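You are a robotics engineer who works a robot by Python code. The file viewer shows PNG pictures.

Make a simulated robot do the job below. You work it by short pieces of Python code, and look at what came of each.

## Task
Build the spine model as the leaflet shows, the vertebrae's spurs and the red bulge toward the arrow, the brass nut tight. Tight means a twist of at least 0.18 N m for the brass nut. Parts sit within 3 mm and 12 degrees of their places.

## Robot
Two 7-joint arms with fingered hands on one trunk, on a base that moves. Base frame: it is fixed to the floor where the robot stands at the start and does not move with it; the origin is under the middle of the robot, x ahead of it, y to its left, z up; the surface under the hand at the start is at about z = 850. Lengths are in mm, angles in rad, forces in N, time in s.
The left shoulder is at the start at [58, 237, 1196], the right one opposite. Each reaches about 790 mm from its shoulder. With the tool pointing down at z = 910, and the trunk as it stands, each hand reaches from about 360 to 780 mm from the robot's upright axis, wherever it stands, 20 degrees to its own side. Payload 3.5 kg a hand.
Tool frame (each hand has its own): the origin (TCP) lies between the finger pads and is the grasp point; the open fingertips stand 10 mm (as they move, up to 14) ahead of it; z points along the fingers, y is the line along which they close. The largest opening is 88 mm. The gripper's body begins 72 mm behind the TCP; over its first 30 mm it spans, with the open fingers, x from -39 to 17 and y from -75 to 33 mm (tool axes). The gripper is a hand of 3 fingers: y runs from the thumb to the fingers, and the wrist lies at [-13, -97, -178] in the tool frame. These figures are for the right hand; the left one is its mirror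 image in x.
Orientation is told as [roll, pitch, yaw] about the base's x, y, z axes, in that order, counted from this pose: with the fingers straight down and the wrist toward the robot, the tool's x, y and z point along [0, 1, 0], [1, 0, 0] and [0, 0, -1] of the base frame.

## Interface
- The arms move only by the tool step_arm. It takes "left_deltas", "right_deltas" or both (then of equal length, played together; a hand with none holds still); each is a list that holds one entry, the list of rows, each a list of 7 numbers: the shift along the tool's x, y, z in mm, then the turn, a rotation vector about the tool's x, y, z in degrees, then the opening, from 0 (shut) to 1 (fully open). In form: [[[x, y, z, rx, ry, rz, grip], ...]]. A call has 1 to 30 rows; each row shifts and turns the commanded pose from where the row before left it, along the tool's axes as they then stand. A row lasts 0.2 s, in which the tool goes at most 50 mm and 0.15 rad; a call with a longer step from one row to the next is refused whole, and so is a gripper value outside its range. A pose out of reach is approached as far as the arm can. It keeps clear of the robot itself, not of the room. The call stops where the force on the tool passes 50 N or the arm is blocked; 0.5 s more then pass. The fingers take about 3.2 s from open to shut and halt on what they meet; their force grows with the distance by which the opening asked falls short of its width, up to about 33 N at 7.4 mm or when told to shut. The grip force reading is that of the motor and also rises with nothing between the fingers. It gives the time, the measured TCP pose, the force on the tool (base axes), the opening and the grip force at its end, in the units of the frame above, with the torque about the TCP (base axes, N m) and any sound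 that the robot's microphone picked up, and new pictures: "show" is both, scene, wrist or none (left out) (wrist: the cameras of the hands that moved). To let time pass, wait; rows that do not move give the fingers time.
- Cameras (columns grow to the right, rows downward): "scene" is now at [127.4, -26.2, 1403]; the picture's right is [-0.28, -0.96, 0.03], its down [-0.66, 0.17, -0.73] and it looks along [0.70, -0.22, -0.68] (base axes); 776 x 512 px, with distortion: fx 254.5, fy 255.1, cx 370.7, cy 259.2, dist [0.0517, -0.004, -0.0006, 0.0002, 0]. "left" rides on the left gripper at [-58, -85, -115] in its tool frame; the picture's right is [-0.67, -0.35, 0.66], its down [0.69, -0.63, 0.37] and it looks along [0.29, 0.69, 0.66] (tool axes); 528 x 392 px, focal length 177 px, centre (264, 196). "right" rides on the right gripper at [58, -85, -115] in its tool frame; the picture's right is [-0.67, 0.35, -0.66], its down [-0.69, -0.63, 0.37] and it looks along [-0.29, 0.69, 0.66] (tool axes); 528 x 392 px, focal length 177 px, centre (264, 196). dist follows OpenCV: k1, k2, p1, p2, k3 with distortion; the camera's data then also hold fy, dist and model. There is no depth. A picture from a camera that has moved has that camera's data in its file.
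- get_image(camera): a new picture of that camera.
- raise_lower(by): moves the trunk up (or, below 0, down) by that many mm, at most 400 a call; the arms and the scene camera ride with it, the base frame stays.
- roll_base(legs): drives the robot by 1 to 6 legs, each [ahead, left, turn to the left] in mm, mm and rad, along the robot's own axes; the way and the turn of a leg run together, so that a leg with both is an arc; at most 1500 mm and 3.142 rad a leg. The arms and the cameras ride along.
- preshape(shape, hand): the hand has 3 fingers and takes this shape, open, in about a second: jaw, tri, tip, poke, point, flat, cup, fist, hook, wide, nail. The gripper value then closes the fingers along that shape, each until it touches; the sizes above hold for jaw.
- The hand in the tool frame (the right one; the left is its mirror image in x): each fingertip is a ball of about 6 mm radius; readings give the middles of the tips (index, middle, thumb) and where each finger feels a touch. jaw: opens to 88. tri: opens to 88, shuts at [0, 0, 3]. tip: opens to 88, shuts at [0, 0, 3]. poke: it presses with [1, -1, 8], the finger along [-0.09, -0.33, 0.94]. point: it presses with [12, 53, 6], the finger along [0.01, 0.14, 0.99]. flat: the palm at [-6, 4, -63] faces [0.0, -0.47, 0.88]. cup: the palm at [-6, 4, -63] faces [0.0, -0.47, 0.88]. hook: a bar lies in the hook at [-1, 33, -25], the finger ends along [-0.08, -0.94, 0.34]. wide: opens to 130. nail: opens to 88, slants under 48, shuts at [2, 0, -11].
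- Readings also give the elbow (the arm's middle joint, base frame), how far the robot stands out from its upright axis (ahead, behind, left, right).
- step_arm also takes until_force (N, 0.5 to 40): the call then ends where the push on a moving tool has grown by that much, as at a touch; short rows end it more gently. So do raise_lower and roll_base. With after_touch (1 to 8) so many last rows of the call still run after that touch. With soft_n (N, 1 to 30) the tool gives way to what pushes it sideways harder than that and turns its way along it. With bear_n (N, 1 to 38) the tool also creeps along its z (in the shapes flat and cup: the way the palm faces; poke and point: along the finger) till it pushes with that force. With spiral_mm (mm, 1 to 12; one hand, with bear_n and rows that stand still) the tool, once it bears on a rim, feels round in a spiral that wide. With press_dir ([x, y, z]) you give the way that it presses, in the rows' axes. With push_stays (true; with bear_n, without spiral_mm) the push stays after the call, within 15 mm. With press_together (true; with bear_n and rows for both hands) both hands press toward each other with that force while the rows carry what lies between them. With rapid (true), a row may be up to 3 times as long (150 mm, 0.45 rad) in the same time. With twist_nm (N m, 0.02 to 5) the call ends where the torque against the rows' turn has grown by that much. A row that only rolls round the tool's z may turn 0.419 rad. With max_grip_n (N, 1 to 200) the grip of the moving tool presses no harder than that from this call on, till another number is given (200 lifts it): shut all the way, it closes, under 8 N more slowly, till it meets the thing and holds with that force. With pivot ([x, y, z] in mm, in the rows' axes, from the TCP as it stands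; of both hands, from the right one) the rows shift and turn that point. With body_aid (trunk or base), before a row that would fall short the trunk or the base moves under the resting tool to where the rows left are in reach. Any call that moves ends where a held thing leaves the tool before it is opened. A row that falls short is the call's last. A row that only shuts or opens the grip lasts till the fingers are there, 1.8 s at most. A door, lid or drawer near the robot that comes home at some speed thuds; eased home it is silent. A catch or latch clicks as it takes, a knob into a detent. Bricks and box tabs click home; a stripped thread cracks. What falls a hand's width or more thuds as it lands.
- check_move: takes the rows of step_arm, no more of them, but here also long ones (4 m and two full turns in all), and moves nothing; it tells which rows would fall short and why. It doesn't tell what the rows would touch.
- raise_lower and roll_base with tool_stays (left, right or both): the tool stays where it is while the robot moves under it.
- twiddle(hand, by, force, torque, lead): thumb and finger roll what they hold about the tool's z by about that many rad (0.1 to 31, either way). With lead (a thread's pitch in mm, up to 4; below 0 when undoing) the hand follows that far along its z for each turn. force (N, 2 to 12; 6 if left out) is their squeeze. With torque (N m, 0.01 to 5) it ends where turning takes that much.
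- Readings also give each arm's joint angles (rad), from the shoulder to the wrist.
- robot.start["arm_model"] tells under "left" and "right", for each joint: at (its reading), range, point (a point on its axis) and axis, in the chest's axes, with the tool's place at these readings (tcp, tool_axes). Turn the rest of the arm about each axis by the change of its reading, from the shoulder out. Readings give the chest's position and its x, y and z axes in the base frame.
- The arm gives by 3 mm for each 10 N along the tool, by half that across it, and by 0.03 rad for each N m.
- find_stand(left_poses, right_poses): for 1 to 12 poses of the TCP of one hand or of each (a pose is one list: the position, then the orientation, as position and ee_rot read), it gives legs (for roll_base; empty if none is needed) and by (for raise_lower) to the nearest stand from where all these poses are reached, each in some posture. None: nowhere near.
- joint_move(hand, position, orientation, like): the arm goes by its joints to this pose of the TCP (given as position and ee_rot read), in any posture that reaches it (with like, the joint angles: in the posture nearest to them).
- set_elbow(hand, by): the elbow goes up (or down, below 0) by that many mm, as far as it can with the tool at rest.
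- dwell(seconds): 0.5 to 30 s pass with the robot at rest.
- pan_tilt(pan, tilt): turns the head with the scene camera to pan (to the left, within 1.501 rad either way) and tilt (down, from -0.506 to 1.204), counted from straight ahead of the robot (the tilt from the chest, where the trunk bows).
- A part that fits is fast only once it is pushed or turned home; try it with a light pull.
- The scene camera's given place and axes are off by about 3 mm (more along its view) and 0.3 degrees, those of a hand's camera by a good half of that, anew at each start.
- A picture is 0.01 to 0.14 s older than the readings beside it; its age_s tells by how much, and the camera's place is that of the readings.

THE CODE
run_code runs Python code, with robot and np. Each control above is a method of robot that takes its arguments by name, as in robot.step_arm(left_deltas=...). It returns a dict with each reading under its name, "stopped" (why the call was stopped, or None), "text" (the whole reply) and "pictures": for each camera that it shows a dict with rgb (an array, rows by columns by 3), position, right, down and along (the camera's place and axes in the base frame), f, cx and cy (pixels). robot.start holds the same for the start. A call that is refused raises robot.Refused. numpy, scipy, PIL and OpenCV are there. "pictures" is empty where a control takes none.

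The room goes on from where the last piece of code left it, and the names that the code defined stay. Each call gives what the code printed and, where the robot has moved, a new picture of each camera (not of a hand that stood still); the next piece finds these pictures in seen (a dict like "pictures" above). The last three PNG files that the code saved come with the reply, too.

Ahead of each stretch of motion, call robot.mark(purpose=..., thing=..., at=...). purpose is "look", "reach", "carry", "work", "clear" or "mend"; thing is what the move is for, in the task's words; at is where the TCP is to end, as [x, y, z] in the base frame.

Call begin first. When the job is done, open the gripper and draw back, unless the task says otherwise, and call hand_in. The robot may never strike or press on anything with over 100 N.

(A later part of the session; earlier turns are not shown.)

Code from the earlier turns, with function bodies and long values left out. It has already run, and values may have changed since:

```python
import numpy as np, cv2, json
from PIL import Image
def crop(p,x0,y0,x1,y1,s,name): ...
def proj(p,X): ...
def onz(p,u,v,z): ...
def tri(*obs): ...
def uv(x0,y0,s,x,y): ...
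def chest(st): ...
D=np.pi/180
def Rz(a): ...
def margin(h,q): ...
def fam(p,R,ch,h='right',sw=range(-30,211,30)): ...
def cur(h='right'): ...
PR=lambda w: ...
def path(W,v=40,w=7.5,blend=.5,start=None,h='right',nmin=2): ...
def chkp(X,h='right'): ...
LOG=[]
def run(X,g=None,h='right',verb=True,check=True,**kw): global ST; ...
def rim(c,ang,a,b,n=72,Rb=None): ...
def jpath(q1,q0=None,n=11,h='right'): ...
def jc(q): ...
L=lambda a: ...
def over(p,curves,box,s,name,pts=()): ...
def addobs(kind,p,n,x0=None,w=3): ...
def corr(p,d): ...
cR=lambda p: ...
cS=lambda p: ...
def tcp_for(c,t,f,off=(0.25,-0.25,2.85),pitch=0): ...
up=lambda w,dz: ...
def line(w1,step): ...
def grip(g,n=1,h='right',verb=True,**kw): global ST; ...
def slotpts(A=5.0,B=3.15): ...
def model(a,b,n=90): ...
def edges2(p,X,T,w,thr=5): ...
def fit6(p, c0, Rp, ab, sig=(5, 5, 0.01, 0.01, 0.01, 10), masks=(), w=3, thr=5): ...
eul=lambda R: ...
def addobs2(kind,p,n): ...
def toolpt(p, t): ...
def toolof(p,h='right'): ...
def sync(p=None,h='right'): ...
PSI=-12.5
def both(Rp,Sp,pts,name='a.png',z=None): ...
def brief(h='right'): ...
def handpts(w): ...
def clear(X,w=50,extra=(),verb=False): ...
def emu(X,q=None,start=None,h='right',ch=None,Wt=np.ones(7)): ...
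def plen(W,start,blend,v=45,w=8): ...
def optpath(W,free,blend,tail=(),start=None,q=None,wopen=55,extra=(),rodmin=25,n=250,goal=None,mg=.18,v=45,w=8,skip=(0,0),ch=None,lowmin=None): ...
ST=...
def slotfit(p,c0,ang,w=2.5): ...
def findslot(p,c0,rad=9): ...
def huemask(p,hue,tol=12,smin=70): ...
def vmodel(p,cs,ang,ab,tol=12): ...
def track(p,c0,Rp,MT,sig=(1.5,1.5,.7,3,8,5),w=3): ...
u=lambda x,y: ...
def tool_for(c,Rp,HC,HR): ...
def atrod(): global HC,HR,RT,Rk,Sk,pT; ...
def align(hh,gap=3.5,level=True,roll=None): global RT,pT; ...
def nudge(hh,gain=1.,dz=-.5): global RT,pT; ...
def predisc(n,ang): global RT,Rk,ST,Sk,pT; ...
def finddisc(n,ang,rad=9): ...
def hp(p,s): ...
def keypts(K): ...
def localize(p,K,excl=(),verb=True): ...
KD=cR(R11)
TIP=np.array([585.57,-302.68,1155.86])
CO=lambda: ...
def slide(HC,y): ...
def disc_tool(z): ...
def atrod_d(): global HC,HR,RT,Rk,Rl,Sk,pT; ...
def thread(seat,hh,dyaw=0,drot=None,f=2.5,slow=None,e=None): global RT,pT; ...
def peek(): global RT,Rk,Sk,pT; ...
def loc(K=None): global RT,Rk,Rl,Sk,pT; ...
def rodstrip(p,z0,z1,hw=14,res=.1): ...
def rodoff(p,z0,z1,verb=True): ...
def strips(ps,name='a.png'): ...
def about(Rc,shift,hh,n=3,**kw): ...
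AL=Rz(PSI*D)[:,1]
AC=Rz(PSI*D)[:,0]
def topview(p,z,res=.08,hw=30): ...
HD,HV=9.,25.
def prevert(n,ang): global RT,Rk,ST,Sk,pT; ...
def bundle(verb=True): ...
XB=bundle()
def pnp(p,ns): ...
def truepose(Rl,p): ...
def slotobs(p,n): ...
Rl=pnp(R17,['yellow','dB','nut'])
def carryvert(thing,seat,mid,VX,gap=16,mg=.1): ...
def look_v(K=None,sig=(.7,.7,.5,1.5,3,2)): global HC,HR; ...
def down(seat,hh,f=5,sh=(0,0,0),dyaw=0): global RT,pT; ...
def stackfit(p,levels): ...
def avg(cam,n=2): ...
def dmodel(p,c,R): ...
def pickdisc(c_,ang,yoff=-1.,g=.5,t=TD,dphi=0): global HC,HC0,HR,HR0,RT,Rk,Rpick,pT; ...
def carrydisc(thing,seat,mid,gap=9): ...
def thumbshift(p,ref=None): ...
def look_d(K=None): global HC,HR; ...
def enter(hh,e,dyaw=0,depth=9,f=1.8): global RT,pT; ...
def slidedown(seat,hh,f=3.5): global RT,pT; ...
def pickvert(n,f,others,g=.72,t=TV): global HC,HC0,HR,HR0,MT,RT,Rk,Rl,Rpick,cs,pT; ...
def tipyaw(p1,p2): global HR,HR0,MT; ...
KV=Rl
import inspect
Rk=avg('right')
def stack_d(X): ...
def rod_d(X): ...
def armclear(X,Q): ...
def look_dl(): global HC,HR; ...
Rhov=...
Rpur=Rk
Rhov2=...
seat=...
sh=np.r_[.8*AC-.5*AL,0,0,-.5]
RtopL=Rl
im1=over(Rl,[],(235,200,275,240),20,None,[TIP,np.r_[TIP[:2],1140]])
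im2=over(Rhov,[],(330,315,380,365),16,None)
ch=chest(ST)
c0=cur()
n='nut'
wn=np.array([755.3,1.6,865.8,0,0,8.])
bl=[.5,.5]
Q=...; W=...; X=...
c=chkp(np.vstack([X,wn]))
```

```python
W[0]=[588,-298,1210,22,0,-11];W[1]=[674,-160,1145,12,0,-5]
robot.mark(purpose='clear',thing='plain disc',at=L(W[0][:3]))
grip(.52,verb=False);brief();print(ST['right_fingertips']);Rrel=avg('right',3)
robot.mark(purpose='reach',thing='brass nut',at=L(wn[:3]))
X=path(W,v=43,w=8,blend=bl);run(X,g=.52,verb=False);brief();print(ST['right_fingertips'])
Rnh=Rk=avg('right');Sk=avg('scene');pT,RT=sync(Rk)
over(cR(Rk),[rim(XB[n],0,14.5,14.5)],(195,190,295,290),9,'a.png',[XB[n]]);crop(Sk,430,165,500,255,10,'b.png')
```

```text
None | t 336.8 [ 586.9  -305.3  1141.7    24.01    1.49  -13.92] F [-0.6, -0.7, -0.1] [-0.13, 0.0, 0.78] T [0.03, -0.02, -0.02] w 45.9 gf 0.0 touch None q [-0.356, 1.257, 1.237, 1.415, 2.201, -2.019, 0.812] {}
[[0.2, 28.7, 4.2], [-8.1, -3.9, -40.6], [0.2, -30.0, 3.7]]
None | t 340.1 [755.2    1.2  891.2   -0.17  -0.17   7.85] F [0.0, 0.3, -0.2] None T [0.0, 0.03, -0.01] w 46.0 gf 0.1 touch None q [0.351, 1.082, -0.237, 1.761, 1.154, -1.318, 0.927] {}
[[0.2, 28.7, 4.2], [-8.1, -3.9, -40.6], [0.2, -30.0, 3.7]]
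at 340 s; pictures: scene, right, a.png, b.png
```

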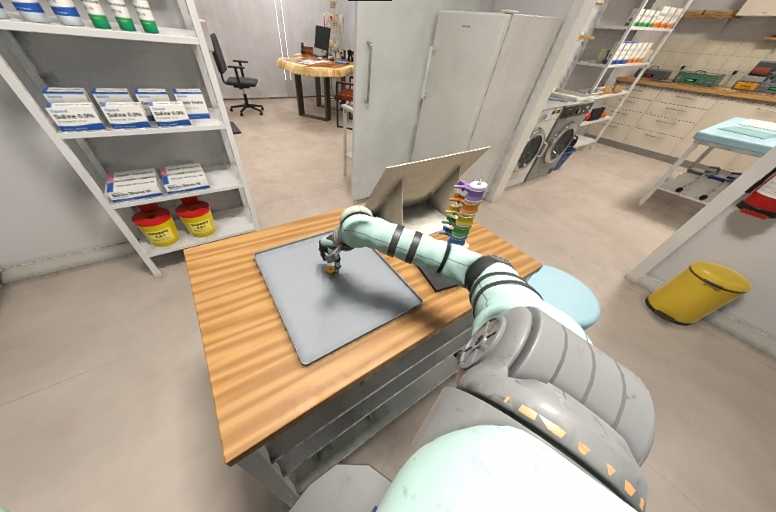

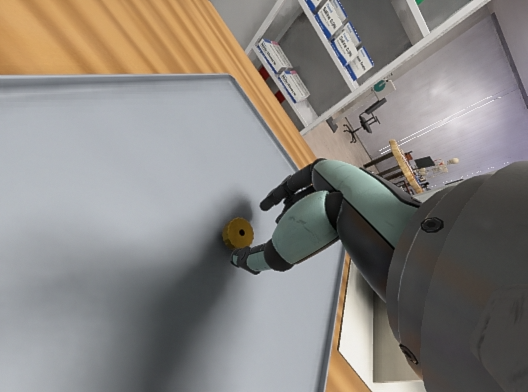

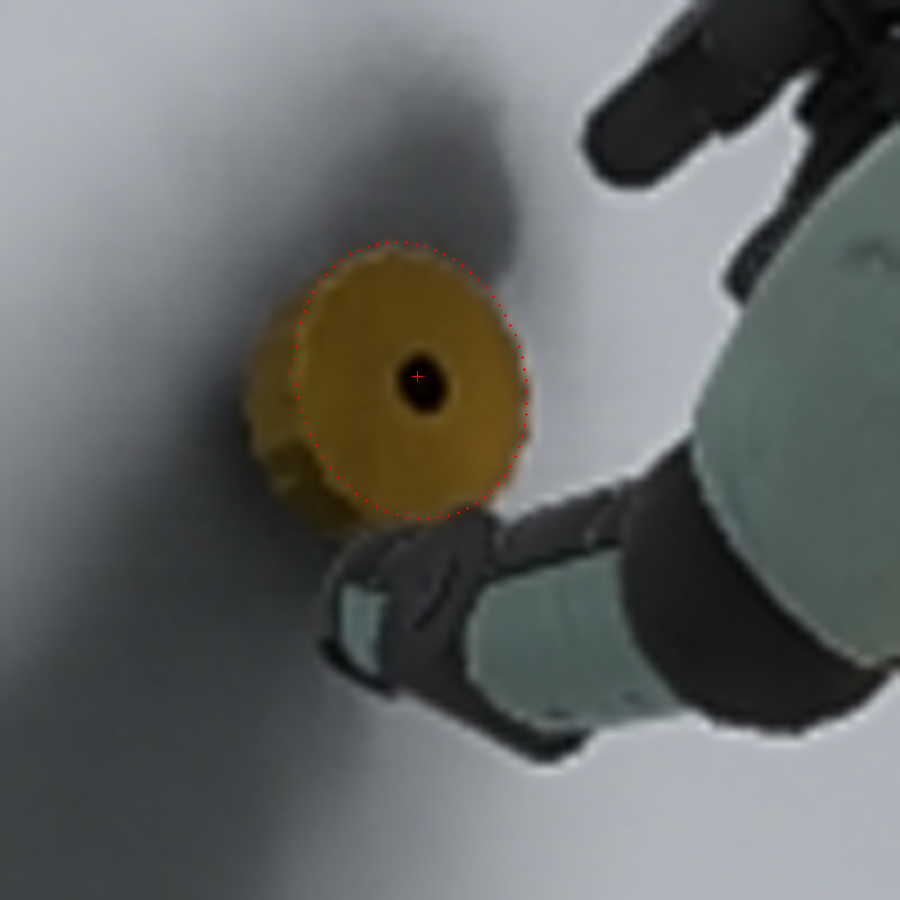

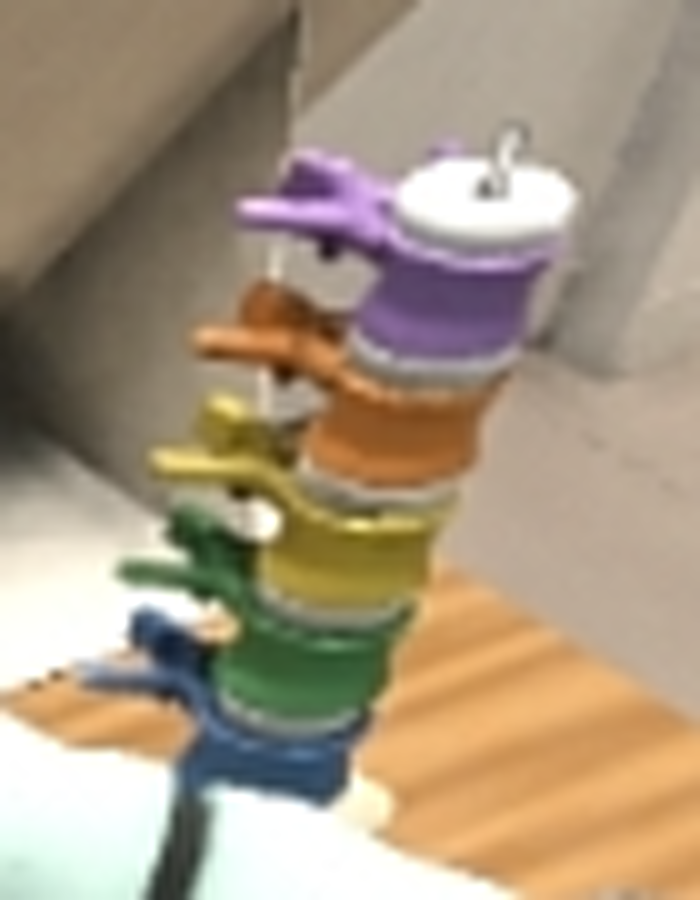

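```python
def hole(p,guess,r=5):
    u,v=proj(p,guess)[0];g=p['rgbf'][...,0]
    for i in range(4):
        yy,xx=np.mgrid[:g.shape[0],:g.shape[1]];d=np.hypot(xx-u,yy-v);bg=np.median(g[(d>r)&(d<r+2)]);lo=g[d<r].min();wg=np.clip((bg-g)/(bg-lo),0.15,.85)-.15;wg*=d<r
        u,v=(xx*wg).sum()/wg.sum(),(yy*wg).sum()/wg.sum()
    return u,v,wg.sum()/.7
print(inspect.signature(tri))
for P in(Rnh,Rhov2,Rpick,Rhov):
    u,v,a_=hole(cR(P),XB['nut'],6 if P is Rhov else 5);print(u,v,a_,onz(cR(P),u,v,867.9),onz(cR(P),u,v,866))
u,v,a_=hole(cR(Rnh),XB['nut']);cn=onz(cR(Rnh),u,v,867.9)
u,v,a_=hole(cR(Rpick),XB['nut']);cn2=onz(cR(Rpick),u,v,867.9)
def bright(p,k=1.8):
    q=dict(p);q['rgb']=np.clip(p['rgbf']*k,0,255).astype(np.uint8);return q
im1=over(bright(cR(Rnh)),[rim(cn,0,14.3,14.3),rim(cn-[0,0,14],0,14.3,14.3),rim(cn,0,3.1,3.1)[::4]],(215,210,260,255),16,None)
im2=over(bright(cR(Rpick),1.4),[rim(cn2,0,14.3,14.3),rim(cn2-[0,0,14],0,14.3,14.3),rim(cn2,0,3.1,3.1)[::4]],(240,142,285,187),16,None)
Image.fromarray(np.hstack([im1,im2])).save('a.png')
# knob height
Kp,_=localize(cR(Rpur),KV,excl=[([600,-305,985],60)])
for z in(1134,1137,1140,1143):print(z,onz(Kp,*uv(190,170,6,155,283),z)-TIP,onz(RtopL,*uv(190,170,6,354,170),z)-TIP)
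```

```text
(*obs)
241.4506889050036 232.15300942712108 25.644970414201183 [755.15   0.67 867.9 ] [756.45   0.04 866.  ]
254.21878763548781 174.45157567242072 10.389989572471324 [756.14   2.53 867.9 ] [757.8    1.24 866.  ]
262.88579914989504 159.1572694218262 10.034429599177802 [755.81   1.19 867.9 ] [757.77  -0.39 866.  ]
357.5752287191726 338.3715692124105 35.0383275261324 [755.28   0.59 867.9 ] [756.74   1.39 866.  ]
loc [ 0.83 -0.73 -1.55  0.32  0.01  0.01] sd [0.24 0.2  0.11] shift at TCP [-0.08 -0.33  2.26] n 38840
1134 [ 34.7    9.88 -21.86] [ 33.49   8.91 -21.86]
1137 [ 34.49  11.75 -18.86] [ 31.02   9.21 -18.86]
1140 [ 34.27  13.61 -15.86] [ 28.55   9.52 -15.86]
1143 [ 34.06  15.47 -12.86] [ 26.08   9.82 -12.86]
at 340 s; pictures: a.png
```

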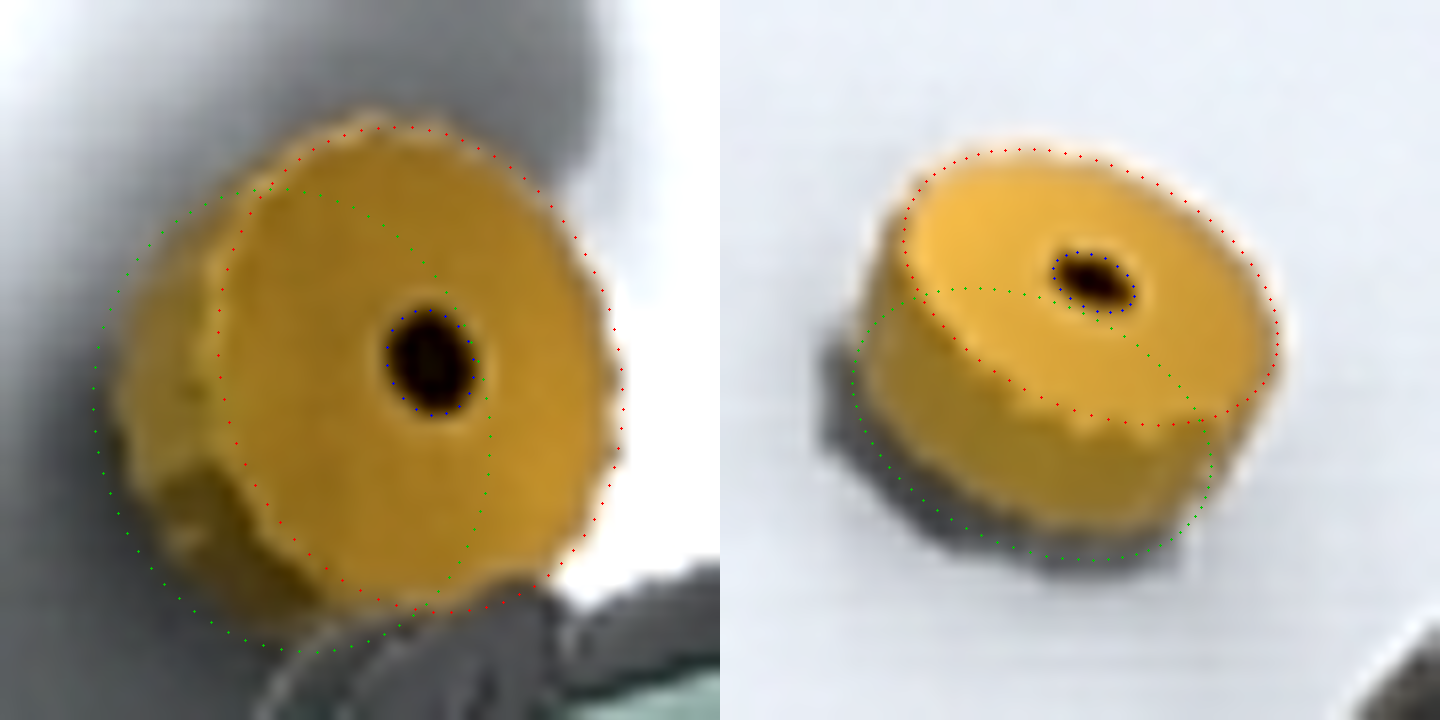

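```python
cn=onz(cR(Rnh),*hole(cR(Rnh),XB['nut'])[:2],867.7);cn[:2]=.7*cn[:2]+.3*np.array([755.6,1.2])
wn=tcp_for([*cn[:2],862.6],0,8,(0.1,-.5,3.2),0);print(wn)
run(path([wn],v=9),g=.46,verb=False,show='wrist');brief()
Rk=dict(ST['pictures']['right']);Rk['rgbf']=Rk['rgb'].astype(float);pT,RT=sync(Rk);c2=onz(cR(Rk),*hole(cR(Rk),cn)[:2],867.7);o=RT.T@(c2-pT);print('nut top in tool',o,ST['right_fingertips'])
if abs(o[0])<1.3 and abs(o[1]+.5)<2.5:
    grip(0,3,verb=False,max_grip_n=10);brief();print(ST['right_fingertips'])
Rnp=Rk=avg('right',3);pT,RT=sync(Rk);c2=onz(cR(Rk),*hole(cR(Rk),c2)[:2],867.7);HC=RT.T@(c2-pT);HR=RT.T;print('HC',HC,slide(HC,-.5));HC0,HR0=HC,HR
over(bright(cR(Rk),1.6),[rim(c2,0,14.3,14.3),rim(c2-[0,0,11.3],0,14.3,14.3)],(215,185,295,275),11,'a.png');
```

```text
[755.89   0.75 865.8    0.     0.     8.  ]
None | t 341.4 [756.     2.8  867.    -0.29  -0.23   8.25] F [0.3, -0.3, -0.9] None T [0.0, 0.03, 0.01] w 40.6 gf 0.1 touch None q [0.333, 1.045, -0.257, 1.719, 1.103, -1.255, 0.878] {}
nut top in tool [ 0.12 -0.68 -1.18] [[0.3, 26.9, 3.0], [-7.5, -2.5, -38.8], [-0.6, -27.4, 2.1]]
None | t 343.0 [755.8    2.9  867.    -0.17  -0.11   8.25] F [-0.7, -0.1, 0.7] [-0.12, -0.34, 0.11] T [0.0, 0.0, 0.0] w 25.3 gf 10.0 touch [[1.1, 14.8, 2.3], None, [-1.3, -15.8, 2.1]] q [0.333, 1.045, -0.257, 1.719, 1.103, -1.255, 0.88] {}
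[[1.3, 16.7, 3.2], [-6.8, -3.5, -45.5], [0.0, -19.9, 2.6]]
HC [ 0.32 -1.05 -1.2 ] [-0.04 -0.5  -0.48]
at 343 s; pictures: scene, right, a.png
```

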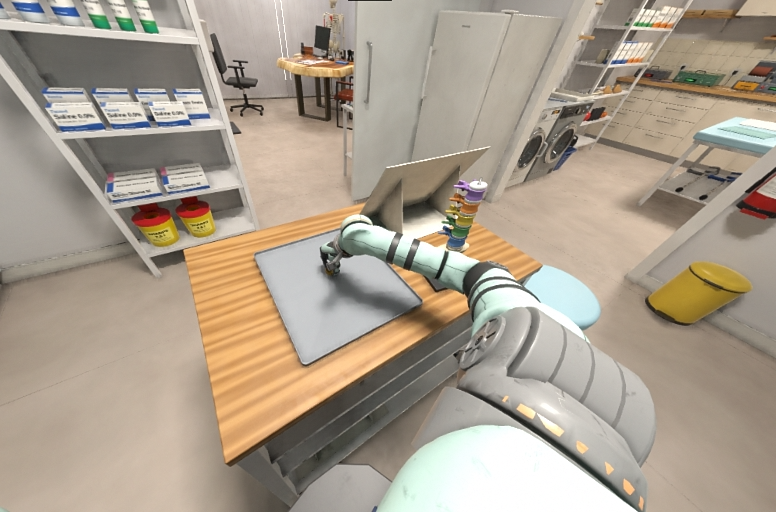

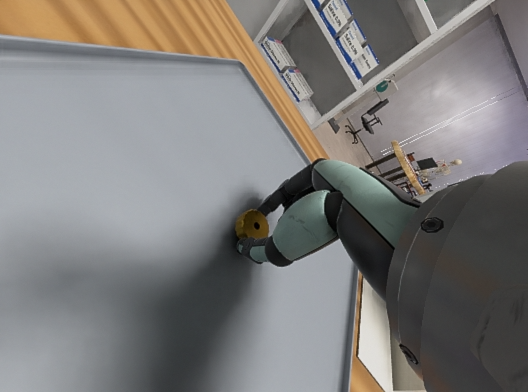

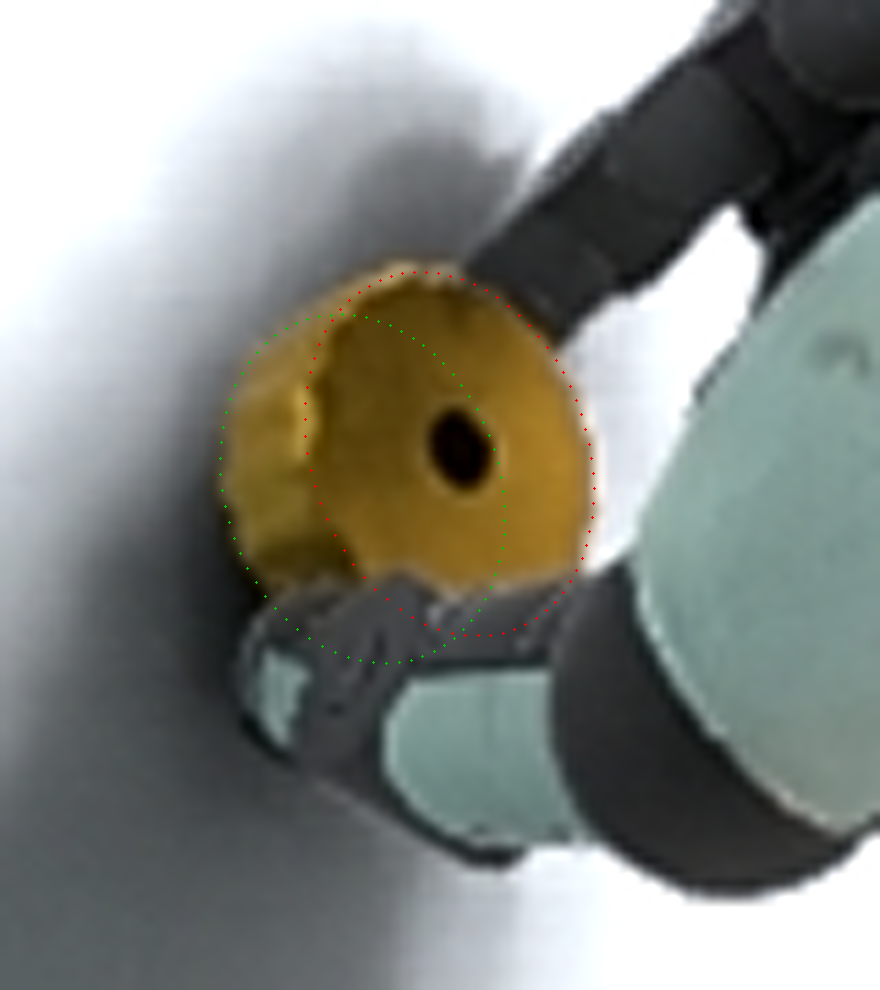

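```python
HC=HC0=slide(HC,-.8);HN=13.7
c0=cur();wr=tcp_for([*TIP[:2],TIP[2]+HN+21],0,18,HC,0);print(wr);pre=[up(c0,z) for z in(3,9)];tail=[up(wr,-20),up(wr,-38)]
W2=np.array([c0+[-8,-22,90,0,0,1],[640,-170,1175,0,0,14],wr+[4,10,30,0,0,0],wr])
X2=path(W2,v=35,w=8,blend=.5,start=pre[-1]);Q2,E=emu(np.vstack([X2,tail]),start=pre[-1]);print(margin('right',Q2).min(),E.max());print(Q2);armclear(X2,Q2);X2=np.vstack([pre,X2]);clear(X2,28,[[0,0,6,16]]);print(chkp(np.vstack([X2,tail])))
```

```text
[ 586.38 -302.58 1189.69    0.      0.     18.  ]
0.4915689654773847 0.004949938931056059
[[ 0.33  1.07 -0.24  1.74  1.14 -1.28  0.89]
 [ 0.33  1.12 -0.21  1.77  1.2  -1.31  0.9 ]
 [ 0.31  1.2  -0.16  1.81  1.31 -1.34  0.9 ]
 [ 0.26  1.29 -0.08  1.85  1.41 -1.35  0.88]
 [ 0.18  1.38  0.02  1.88  1.51 -1.34  0.85]
 [ 0.07  1.45  0.17  1.89  1.62 -1.34  0.8 ]
 [-0.06  1.49  0.35  1.89  1.73 -1.38  0.75]
 [-0.16  1.48  0.53  1.88  1.83 -1.46  0.7 ]
 [-0.23  1.47  0.68  1.86  1.92 -1.57  0.66]
 [-0.27  1.45  0.82  1.82  2.02 -1.68  0.63]
 [-0.3   1.45  0.93  1.76  2.11 -1.78  0.59]
 [-0.33  1.45  1.03  1.69  2.19 -1.89  0.56]
 [-0.35  1.46  1.12  1.6   2.27 -1.99  0.51]
 [-0.36  1.46  1.19  1.49  2.33 -2.08  0.44]
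 [-0.37  1.48  1.24  1.37  2.37 -2.17  0.37]
 [-0.36  1.45  1.25  1.33  2.36 -2.19  0.32]
 [-0.35  1.42  1.24  1.34  2.34 -2.19  0.3 ]
 [-0.33  1.37  1.21  1.38  2.31 -2.16  0.28]
 [-0.32  1.33  1.18  1.41  2.27 -2.14  0.25]]
forearm axis to rod [185, 179, 170, 162, 157, 158, 162, 167, 169, 175, 182, 192, 202, 211, 219, 216, 210] to card [226, 218, 211, 209, 213, 223, 238, 257, 278, 301, 326, 349, 370, 387, 400, 398, 393] elbow end [ 296.37 -247.51 1176.38] wrist [ 498.14 -344.92 1367.69]
card 104 rod [185, 185, 181, 175, 162, 145, 130, 119, 114, 109, 105, 104, 85, 64, 49, 44, 28, 13, 2] low [845, 849, 857, 872, 898, 929, 958, 986, 1014, 1041, 1067, 1093, 1117, 1139, 1159, 1174, 1184, 1179, 1168]
every row is in reach
at 343 s; pictures: scene
```

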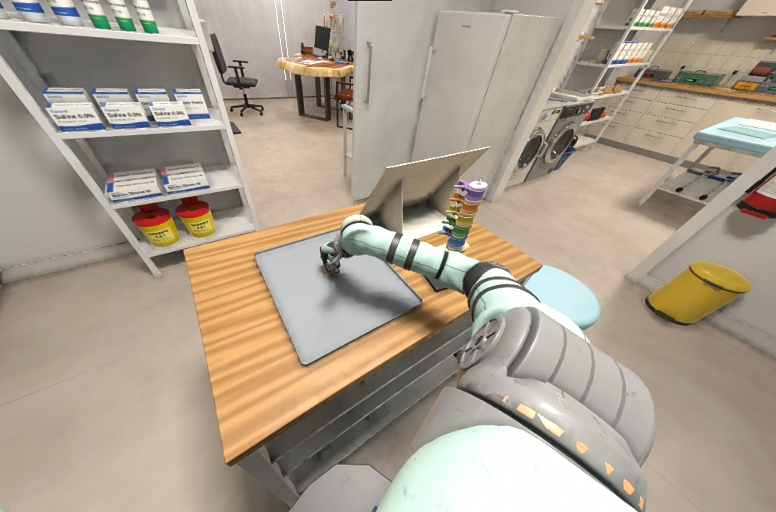

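```python
W2=np.array([c0+[-18,-38,80,0,0,2],[630,-180,1165,0,0,14],wr+[4,12,28,0,0,0],wr])
X2=np.vstack([pre,path(W2,v=35,w=8,blend=.5,start=pre[-1])]);clear(X2,28,[[0,0,6,16]])
robot.mark(purpose='carry',thing='brass nut',at=[586,-303,1168])
run(X2,verb=False);brief();print(ST['right_fingertips'])
Rk=avg('right',3);Sk=avg('scene');pT,RT=sync(Rk);Rn1=Rk;Sn1=Sk
im1=over(cR(Rk),[rim(pT+RT@HC,0,14.3,14.3),rim(pT+RT@HC-[0,0,11.3],0,14.3,14.3)],(205,190,285,270),10,None,[TIP]);im2=over(cS(Sk),[],(455,150,505,200),16,None,[TIP,pT+RT@HC])
Image.fromarray(np.hstack([im1,im2])).save('a.png')
```

```text
card 101 rod [185, 185, 179, 167, 149, 131, 114, 104, 99, 94, 90, 89, 78, 57, 44, 39, 26, 12, 2] low [845, 849, 857, 870, 892, 920, 948, 975, 1001, 1027, 1054, 1079, 1104, 1127, 1148, 1166, 1179, 1178, 1168]
None | t 347.8 [ 584.1  -303.6  1188.7    -0.23   -0.23   18.28] F [-0.2, -0.2, -0.5] None T [-0.03, 0.0, -0.01] w 24.8 gf 9.5 touch [[1.3, 14.1, 2.1], None, [-0.5, -14.8, 2.3]] q [-0.421, 1.447, 1.279, 1.33, 2.368, -2.154, 0.274] {}
[[1.3, 16.7, 3.2], [-6.9, -1.2, -49.5], [0.3, -19.4, 1.9]]
at 348 s; pictures: scene, right, a.png
```

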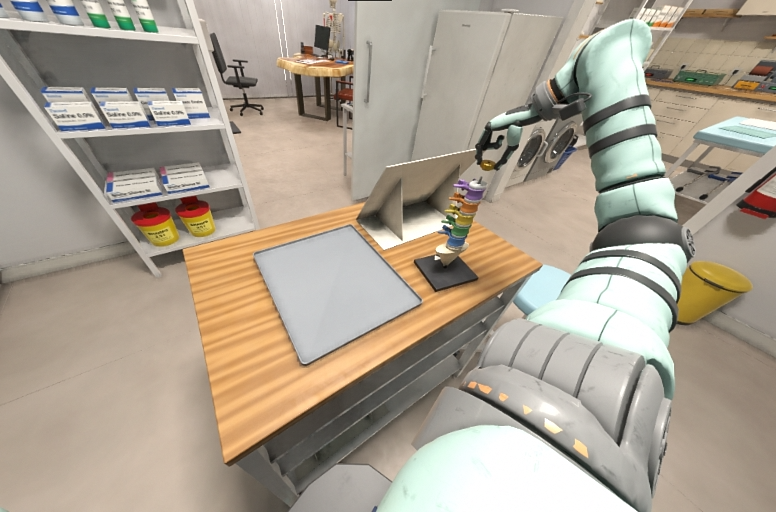

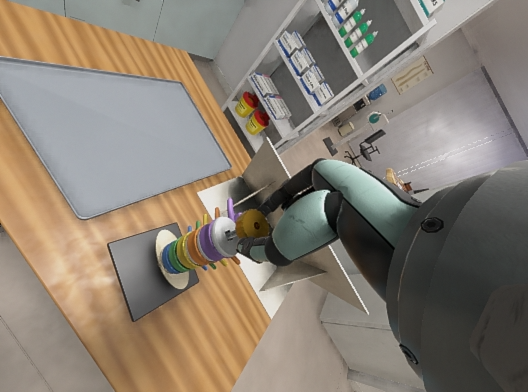

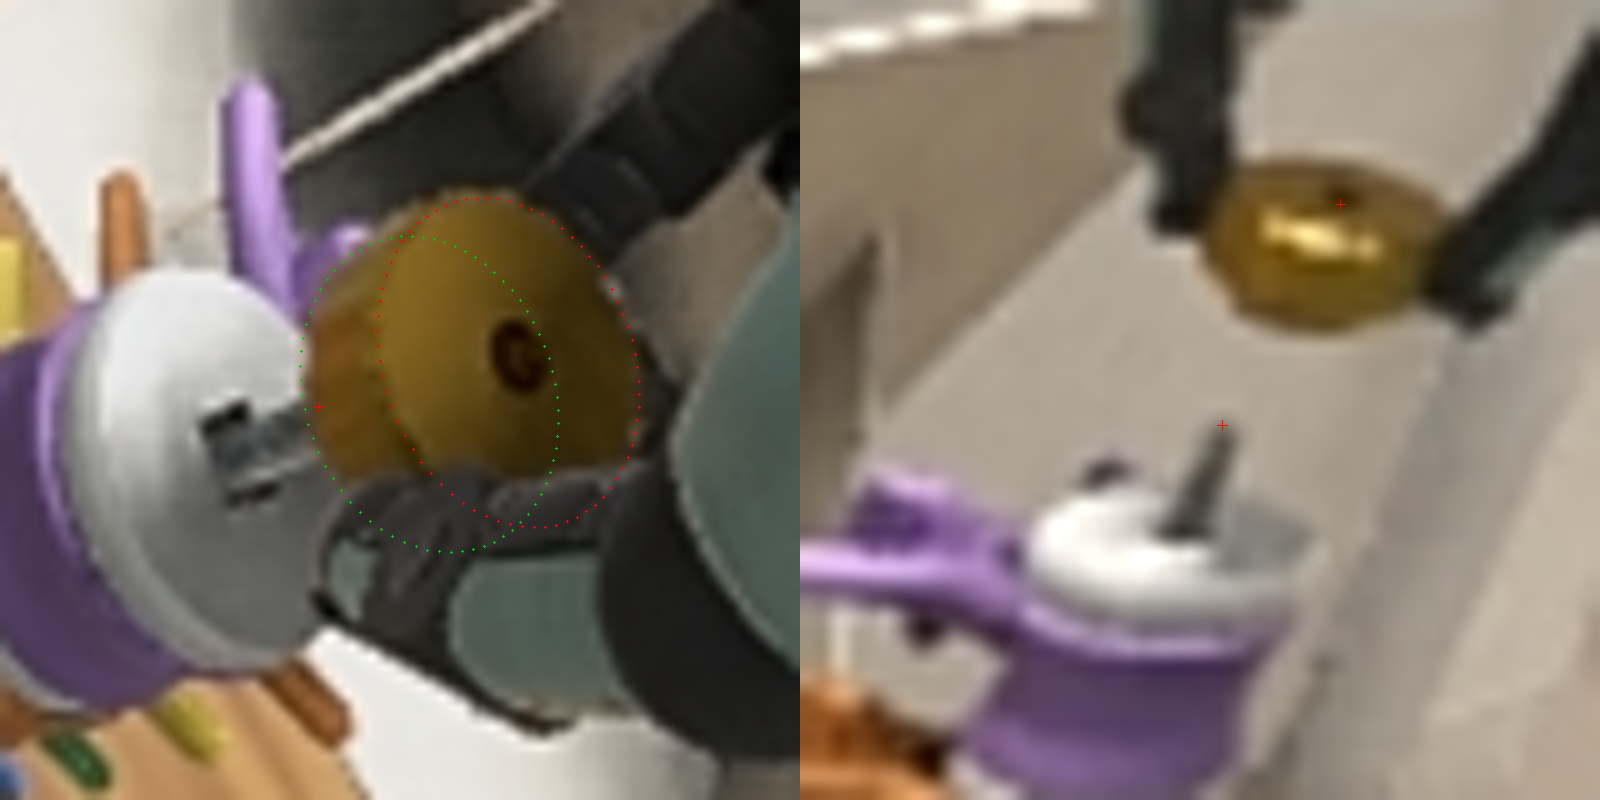

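```python
for K in(KD,RtopL):
    loc(K);u,v,a_=hole(Rl,pT+RT@HC0);h_=slide(RT.T@(onz(Rl,u,v,(pT+RT@HC0)[2])-pT),-.8);top=pT+RT@h_
    print('HC',h_,'top-TIP',top-TIP,'across/along',Rz(-PSI*D)@(top-TIP),eul(RT@HR0))
    rodoff(Rl,1146,1152);print('slot',[onz(Rl,*uv(205,190,10,238,457),z)-TIP for z in(1140.5,1141.5)])
print('slot in top view',[onz(RtopL,*uv(235,200,20,372,513),z)-TIP for z in(1140.5,1141.5)])
ims=[]
for P in(Rl,cS(Sk),cS(Sn1)):
    im,zs,ss,l=rodstrip(P,1120,1200);print(im.shape,l);im=np.clip(im,0,255).astype(np.uint8);im=cv2.resize(im,(400,800));im[::6,200]=[255,0,0];ims.append(im)
Image.fromarray(np.hstack(ims)).save('a.png')
```

```text
loc [-0.12 -0.85 -0.2   0.22  0.09  0.1 ] sd [0.23 0.24 0.16] shift at TCP [0.53 1.19 0.63] n 43336
HC [-0.28 -0.8  -1.45] top-TIP [-2.26 -1.19 32.99] across/along [-1.95 -1.66 32.99] [ 0.08 -0.24 10.23]
  rod z 1146-1152: left 2.6 right -3.4 centre -0.40 width 6.0 (expected 9.5) along [0.24 0.97]
slot [array([  0.23,  -0.15, -15.36]), array([ -0.41,   0.01, -14.36])]
loc [-0.79 -0.76 -0.18  0.23  0.15  0.09] sd [0.25 0.23 0.16] shift at TCP [0.26 1.4  0.26] n 43701
HC [-0.28 -0.8  -1.47] top-TIP [-2.53 -0.98 32.64] across/along [-2.26 -1.51 32.64] [ 0.04 -0.3  10.22]
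  rod z 1146-1152: left 3.6 right -3.3 centre 0.15 width 6.9 (expected 9.5) along [0.24 0.97]
slot [array([ -0.22,   0.1 , -15.36]), array([ -0.86,   0.26, -14.36])]
slot in top view [array([  0.79,  -0.03, -15.36]), array([  0.18,   0.15, -14.36])]
(320, 280, 3) [0.24 0.97 0.  ]
(320, 280, 3) [0.87 0.5  0.  ]
(320, 280, 3) [0.87 0.5  0.  ]
at 348 s; pictures: a.png
```

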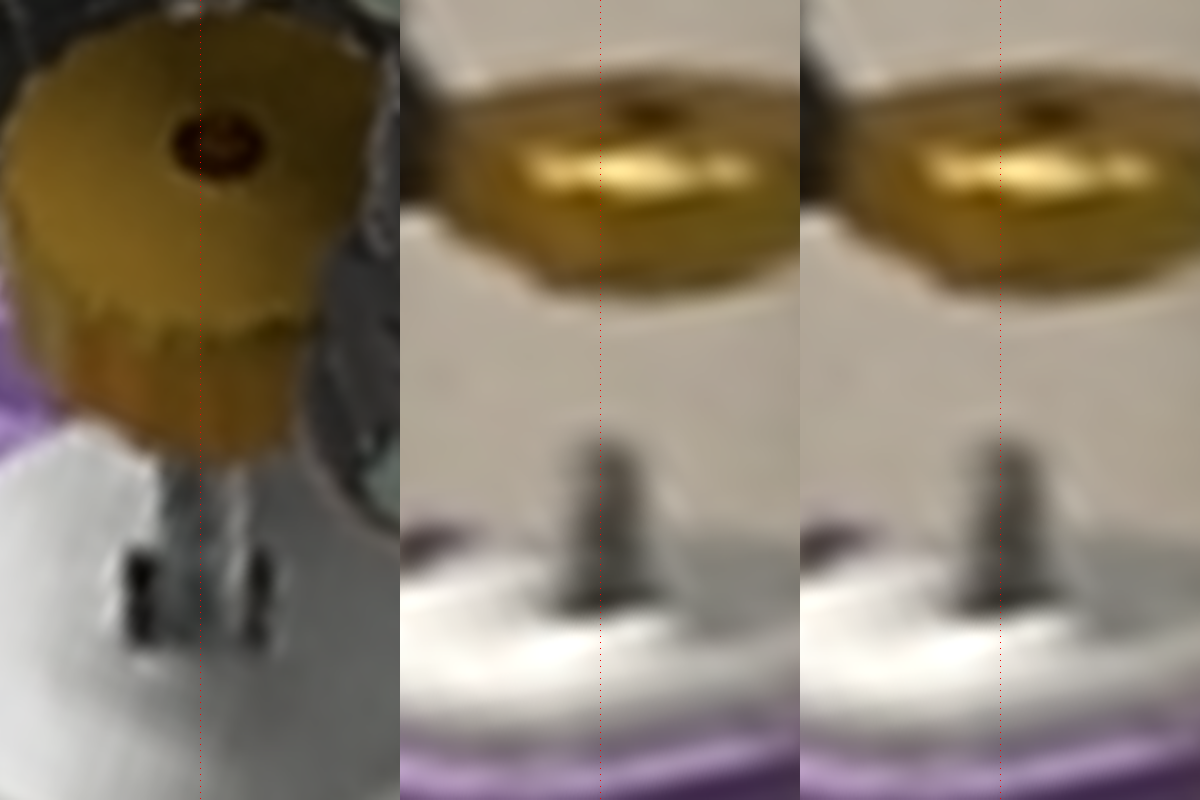

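```python
HC=HC0=h_;c0=cur();d=np.r_[2.5,.85,0,0,0,0];zs=[3,8,13,16.5,18]+list(np.arange(19,31,1.))
run(np.array([up(c0+d*min(1,(i+1)/2),-z) for i,z in enumerate(zs)]),until_force=2.8,verb=False,check=False);brief();print(ST['right_fingertips'])
def look_n(K=None):
    global HC
    loc(K or KD);u,v,a_=hole(Rl,pT+RT@HC0);HC=slide(RT.T@(onz(Rl,u,v,(pT+RT@HC0)[2])-pT),-.8);top=pT+RT@HC;print('HC',HC,'top-TIP',top-TIP,'tcp',pT-TIP)
    im1=over(bright(Rl,1.3),[rim(top,0,14.3,14.3),rim(top-[0,0,11.3],0,14.3,14.3)],(215,190,285,270),10,None,[TIP]);im2=over(cS(Sk),[],(460,155,500,205),16,None,[TIP])
    Image.fromarray(np.hstack([im1,im2])).save('a.png')
look_n();Rn2=Rl
```

```text
stopped in row 17 (right hand): the force on the tool changed by as much as was asked; the commanded pose now lies on the row's line, as far along as the tool got | t 351.9 [ 587.9  -302.1  1159.2    -0.11   -0.17   18.28] F [1.8, -0.2, 0.0] None T [0.05, -0.02, 0.01] w 24.0 gf 10.6 touch [[0.6, 14.0, 2.6], None, [-0.1, -14.8, 1.9]] q [-0.394, 1.381, 1.223, 1.386, 2.309, -2.096, 0.236] {}
[[0.7, 18.5, 2.9], [-6.9, -1.2, -49.5], [0.3, -19.4, 1.9]]
loc [-0.41 -0.25  0.54  0.16  0.04 -0.13] sd [0.21 0.21 0.15] shift at TCP [ 0.59  0.63 -0.33] n 42717
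HC [-0.03 -0.8  -1.61] top-TIP [ 0.88 -0.32  4.35] tcp [ 1.64 -0.04  2.74]
at 352 s; pictures: scene, right, a.png
```

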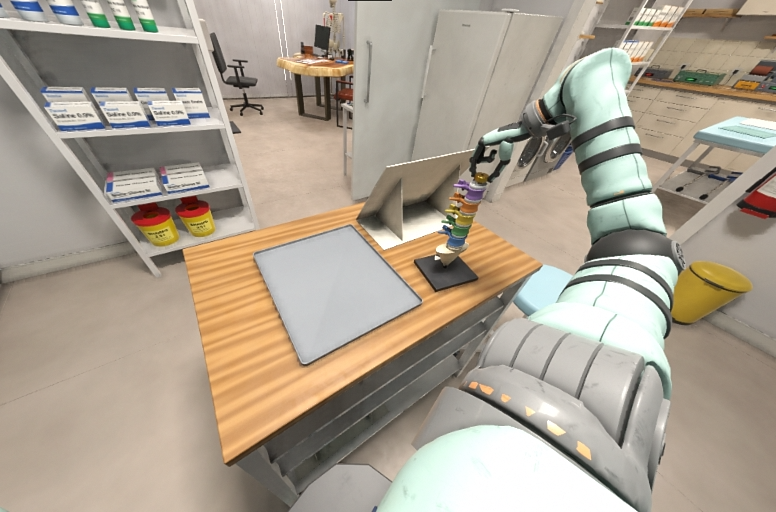

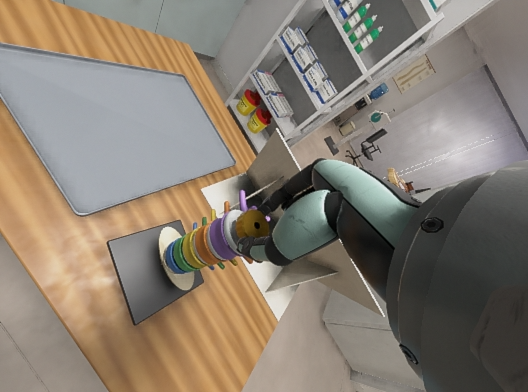

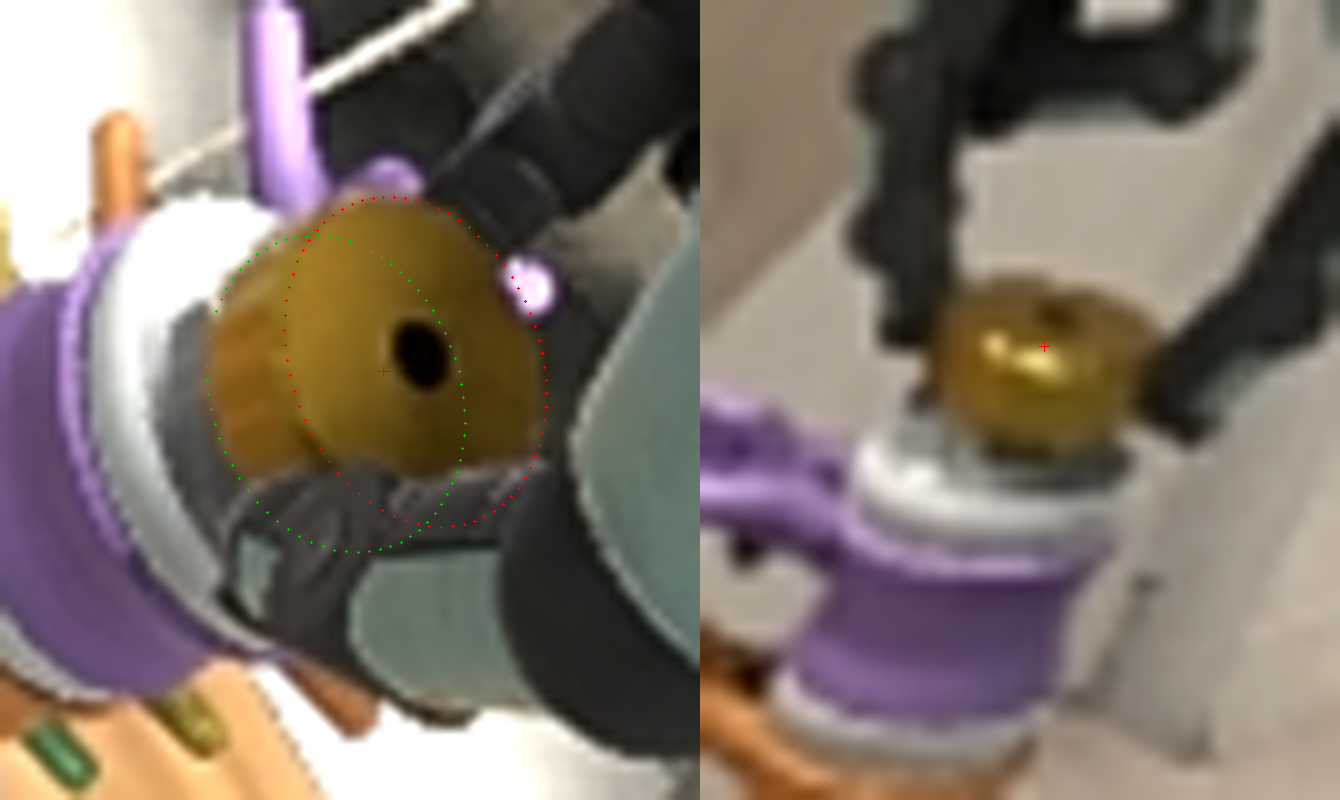

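```python
robot.mark(purpose='work',thing='brass nut',at=[587,-302,1154])
ST=robot.twiddle(hand='right',by=6.3,force=6,torque=.1,lead=1.5);LOG.append(ST);print(ST['text'])
loc(KD);u,v,a_=hole(Rl,TIP+[0,0,3]);print([onz(Rl,u,v,TIP[2]+z)-TIP for z in(0,2,4)],pT-TIP)
def view_n():
    im1=over(bright(Rl,1.3),[],(215,190,285,270),10,None,[TIP]);im2=over(cS(Sk),[],(460,155,500,205),16,None,[TIP])
    Image.fromarray(np.hstack([im1,im2])).save('a.png')
view_n();Rn3=Rl
```

```text
time_s: 374.4
left_position: [637.5, 571.2, 1106.1]
left_ee_rot: [0.004, 0.0, 0.25]
left_ft_force: [0.1, 0.0, -1.4]
left_ft_torque: [0.01, -0.01, 0.03]
left_grip_width: 87.9
left_grip_force: 0.2
left_shape: jaw
left_fingertips: [[-4.4, 49.7, 2.1], [9.0, 49.4, 2.4], [0.6, -49.6, 0.8]]
left_joint angles: [1.133, -0.251, 0.435, 1.881, 0.761, -2.805, 0.969]
left_elbow: [412.1, 468.4, 1041.4]
right_position: [585.2, -302.4, 1158.0]
right_ee_rot: [-0.004, -0.002, 0.318]
right_ft_force: [-0.2, 0.3, -0.7]
right_ft_torque: [-0.01, 0.0, 0.01]
right_grip_width: 26.6
right_grip_force: 0.0
right_shape: tip
right_fingertips: [[5.7, 20.7, 3.7], [-7.3, -2.1, -42.8], [-6.6, -21.9, 2.9]]
right_joint angles: [-0.394, 1.375, 1.22, 1.391, 2.306, -2.093, 0.236]
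right_elbow: [287.2, -246.7, 1163.0]
trunk travel left (down, up): [-264.0, 191.0]
robot x, y, heading: [160.1, 278.7, 0.253]
stands out: [599.0, 264.0, 316.0, 740.0]
chest position: [161.5, 274.6, 1188.3]
chest axes: [[0.964, 0.2466, -0.0992], [-0.2477, 0.9688, 0.0021], [0.0967, 0.0225, 0.9951]]
head pan, tilt: [-0.848, 0.679]
fingers rolled: 6.301
strokes: 11
loc [ 1.16 -0.58  0.71  0.19  0.07 -0.05] sd [0.22 0.22 0.16] shift at TCP [1.75 0.13 0.76] n 42732
[array([ 3.85, -1.02,  0.  ]), array([ 2.05, -0.54,  2.  ]), array([ 0.25, -0.05,  4.  ])] [1.03 0.79 1.41]
at 374 s; pictures: scene, right, a.png
```

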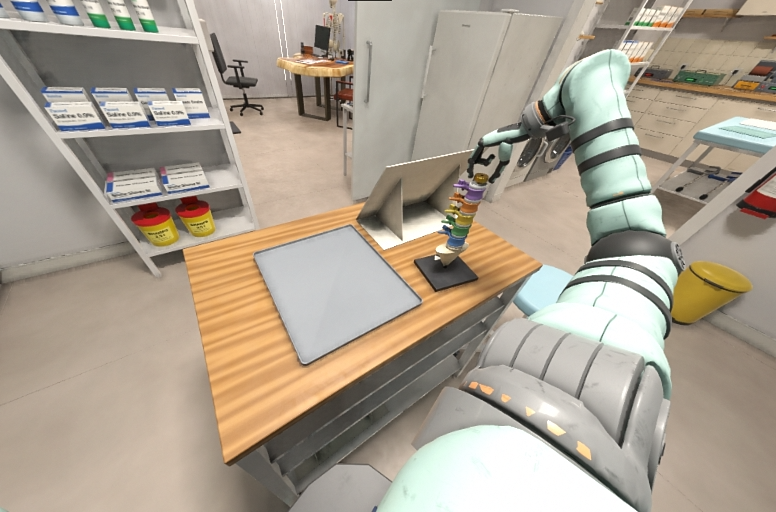

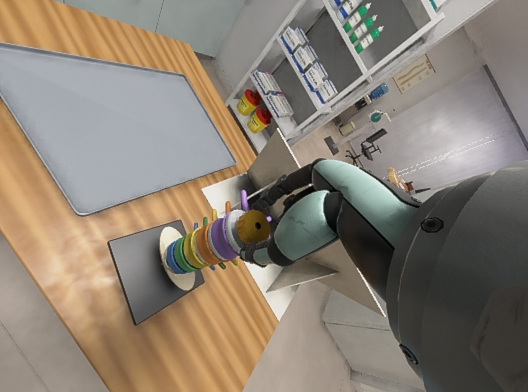

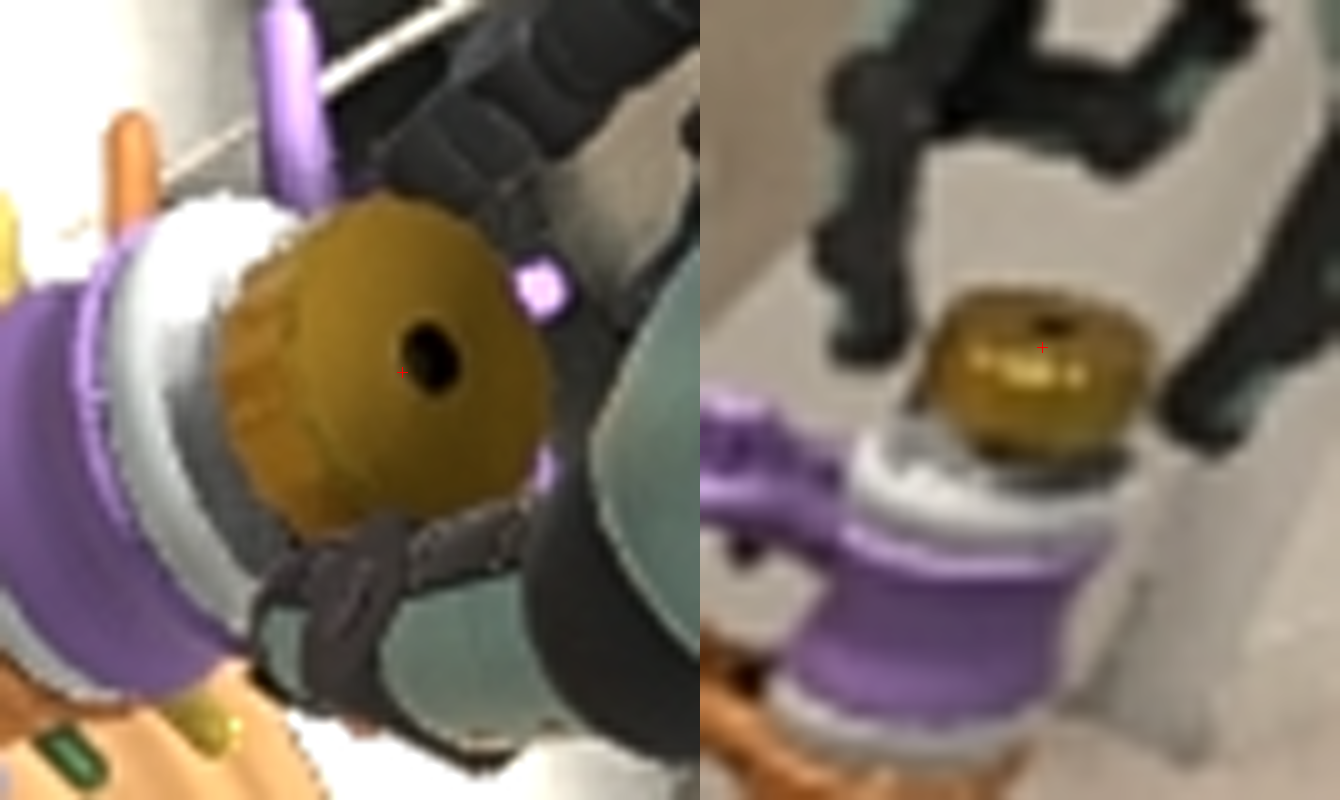

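```python
def tw(**kw):
    global ST
    ST=robot.twiddle(hand='right',**kw);LOG.append(ST);print(ST['stopped'],[l for l in ST['text'].split('\n') if not l.startswith(('left','chest','head','trunk','robot x','stands'))])
    loc(KD);u,v,a_=hole(Rl,pT+[0,0,2.8]);print([onz(Rl,u,v,TIP[2]+z)-TIP for z in(-2,0,2,4)],'tcp',pT-TIP);view_n()
tw(by=17,force=6,torque=.1,lead=1.0);Rn4=Rl
```

```text
None ['time_s: 436.8', 'right_position: [586.8, -303.2, 1154.9]', 'right_ee_rot: [0.001, -0.003, -0.02]', 'right_ft_force: [0.1, -0.2, -0.2]', 'right_mean force: [0.15, -0.02, -0.01]', 'right_ft_torque: [-0.01, 0.05, 0.02]', 'right_grip_width: 37.6', 'right_grip_force: 0.0', 'right_shape: tip', 'right_fingertips: [[0.2, 24.3, 3.2], [-6.9, -3.6, -42.1], [0.0, -25.5, 2.5]]', 'right_joint angles: [-0.572, 1.347, 1.278, 1.557, 2.087, -1.88, 0.501]', 'right_elbow: [257.1, -252.6, 1171.9]', 'fingers rolled: 17.0', 'strokes: 25']
loc [-0.35 -0.55  0.3   0.25 -0.08 -0.01] sd [0.23 0.2  0.15] shift at TCP [ 0.87  1.06 -0.18] n 36131
[array([ 2.45, -2.63, -2.  ]), array([ 0.92, -1.58,  0.  ]), array([-0.6 , -0.53,  2.  ]), array([-2.13,  0.52,  4.  ])] tcp [ 1.96 -0.26 -1.66]
at 437 s; pictures: scene, right, a.png
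```

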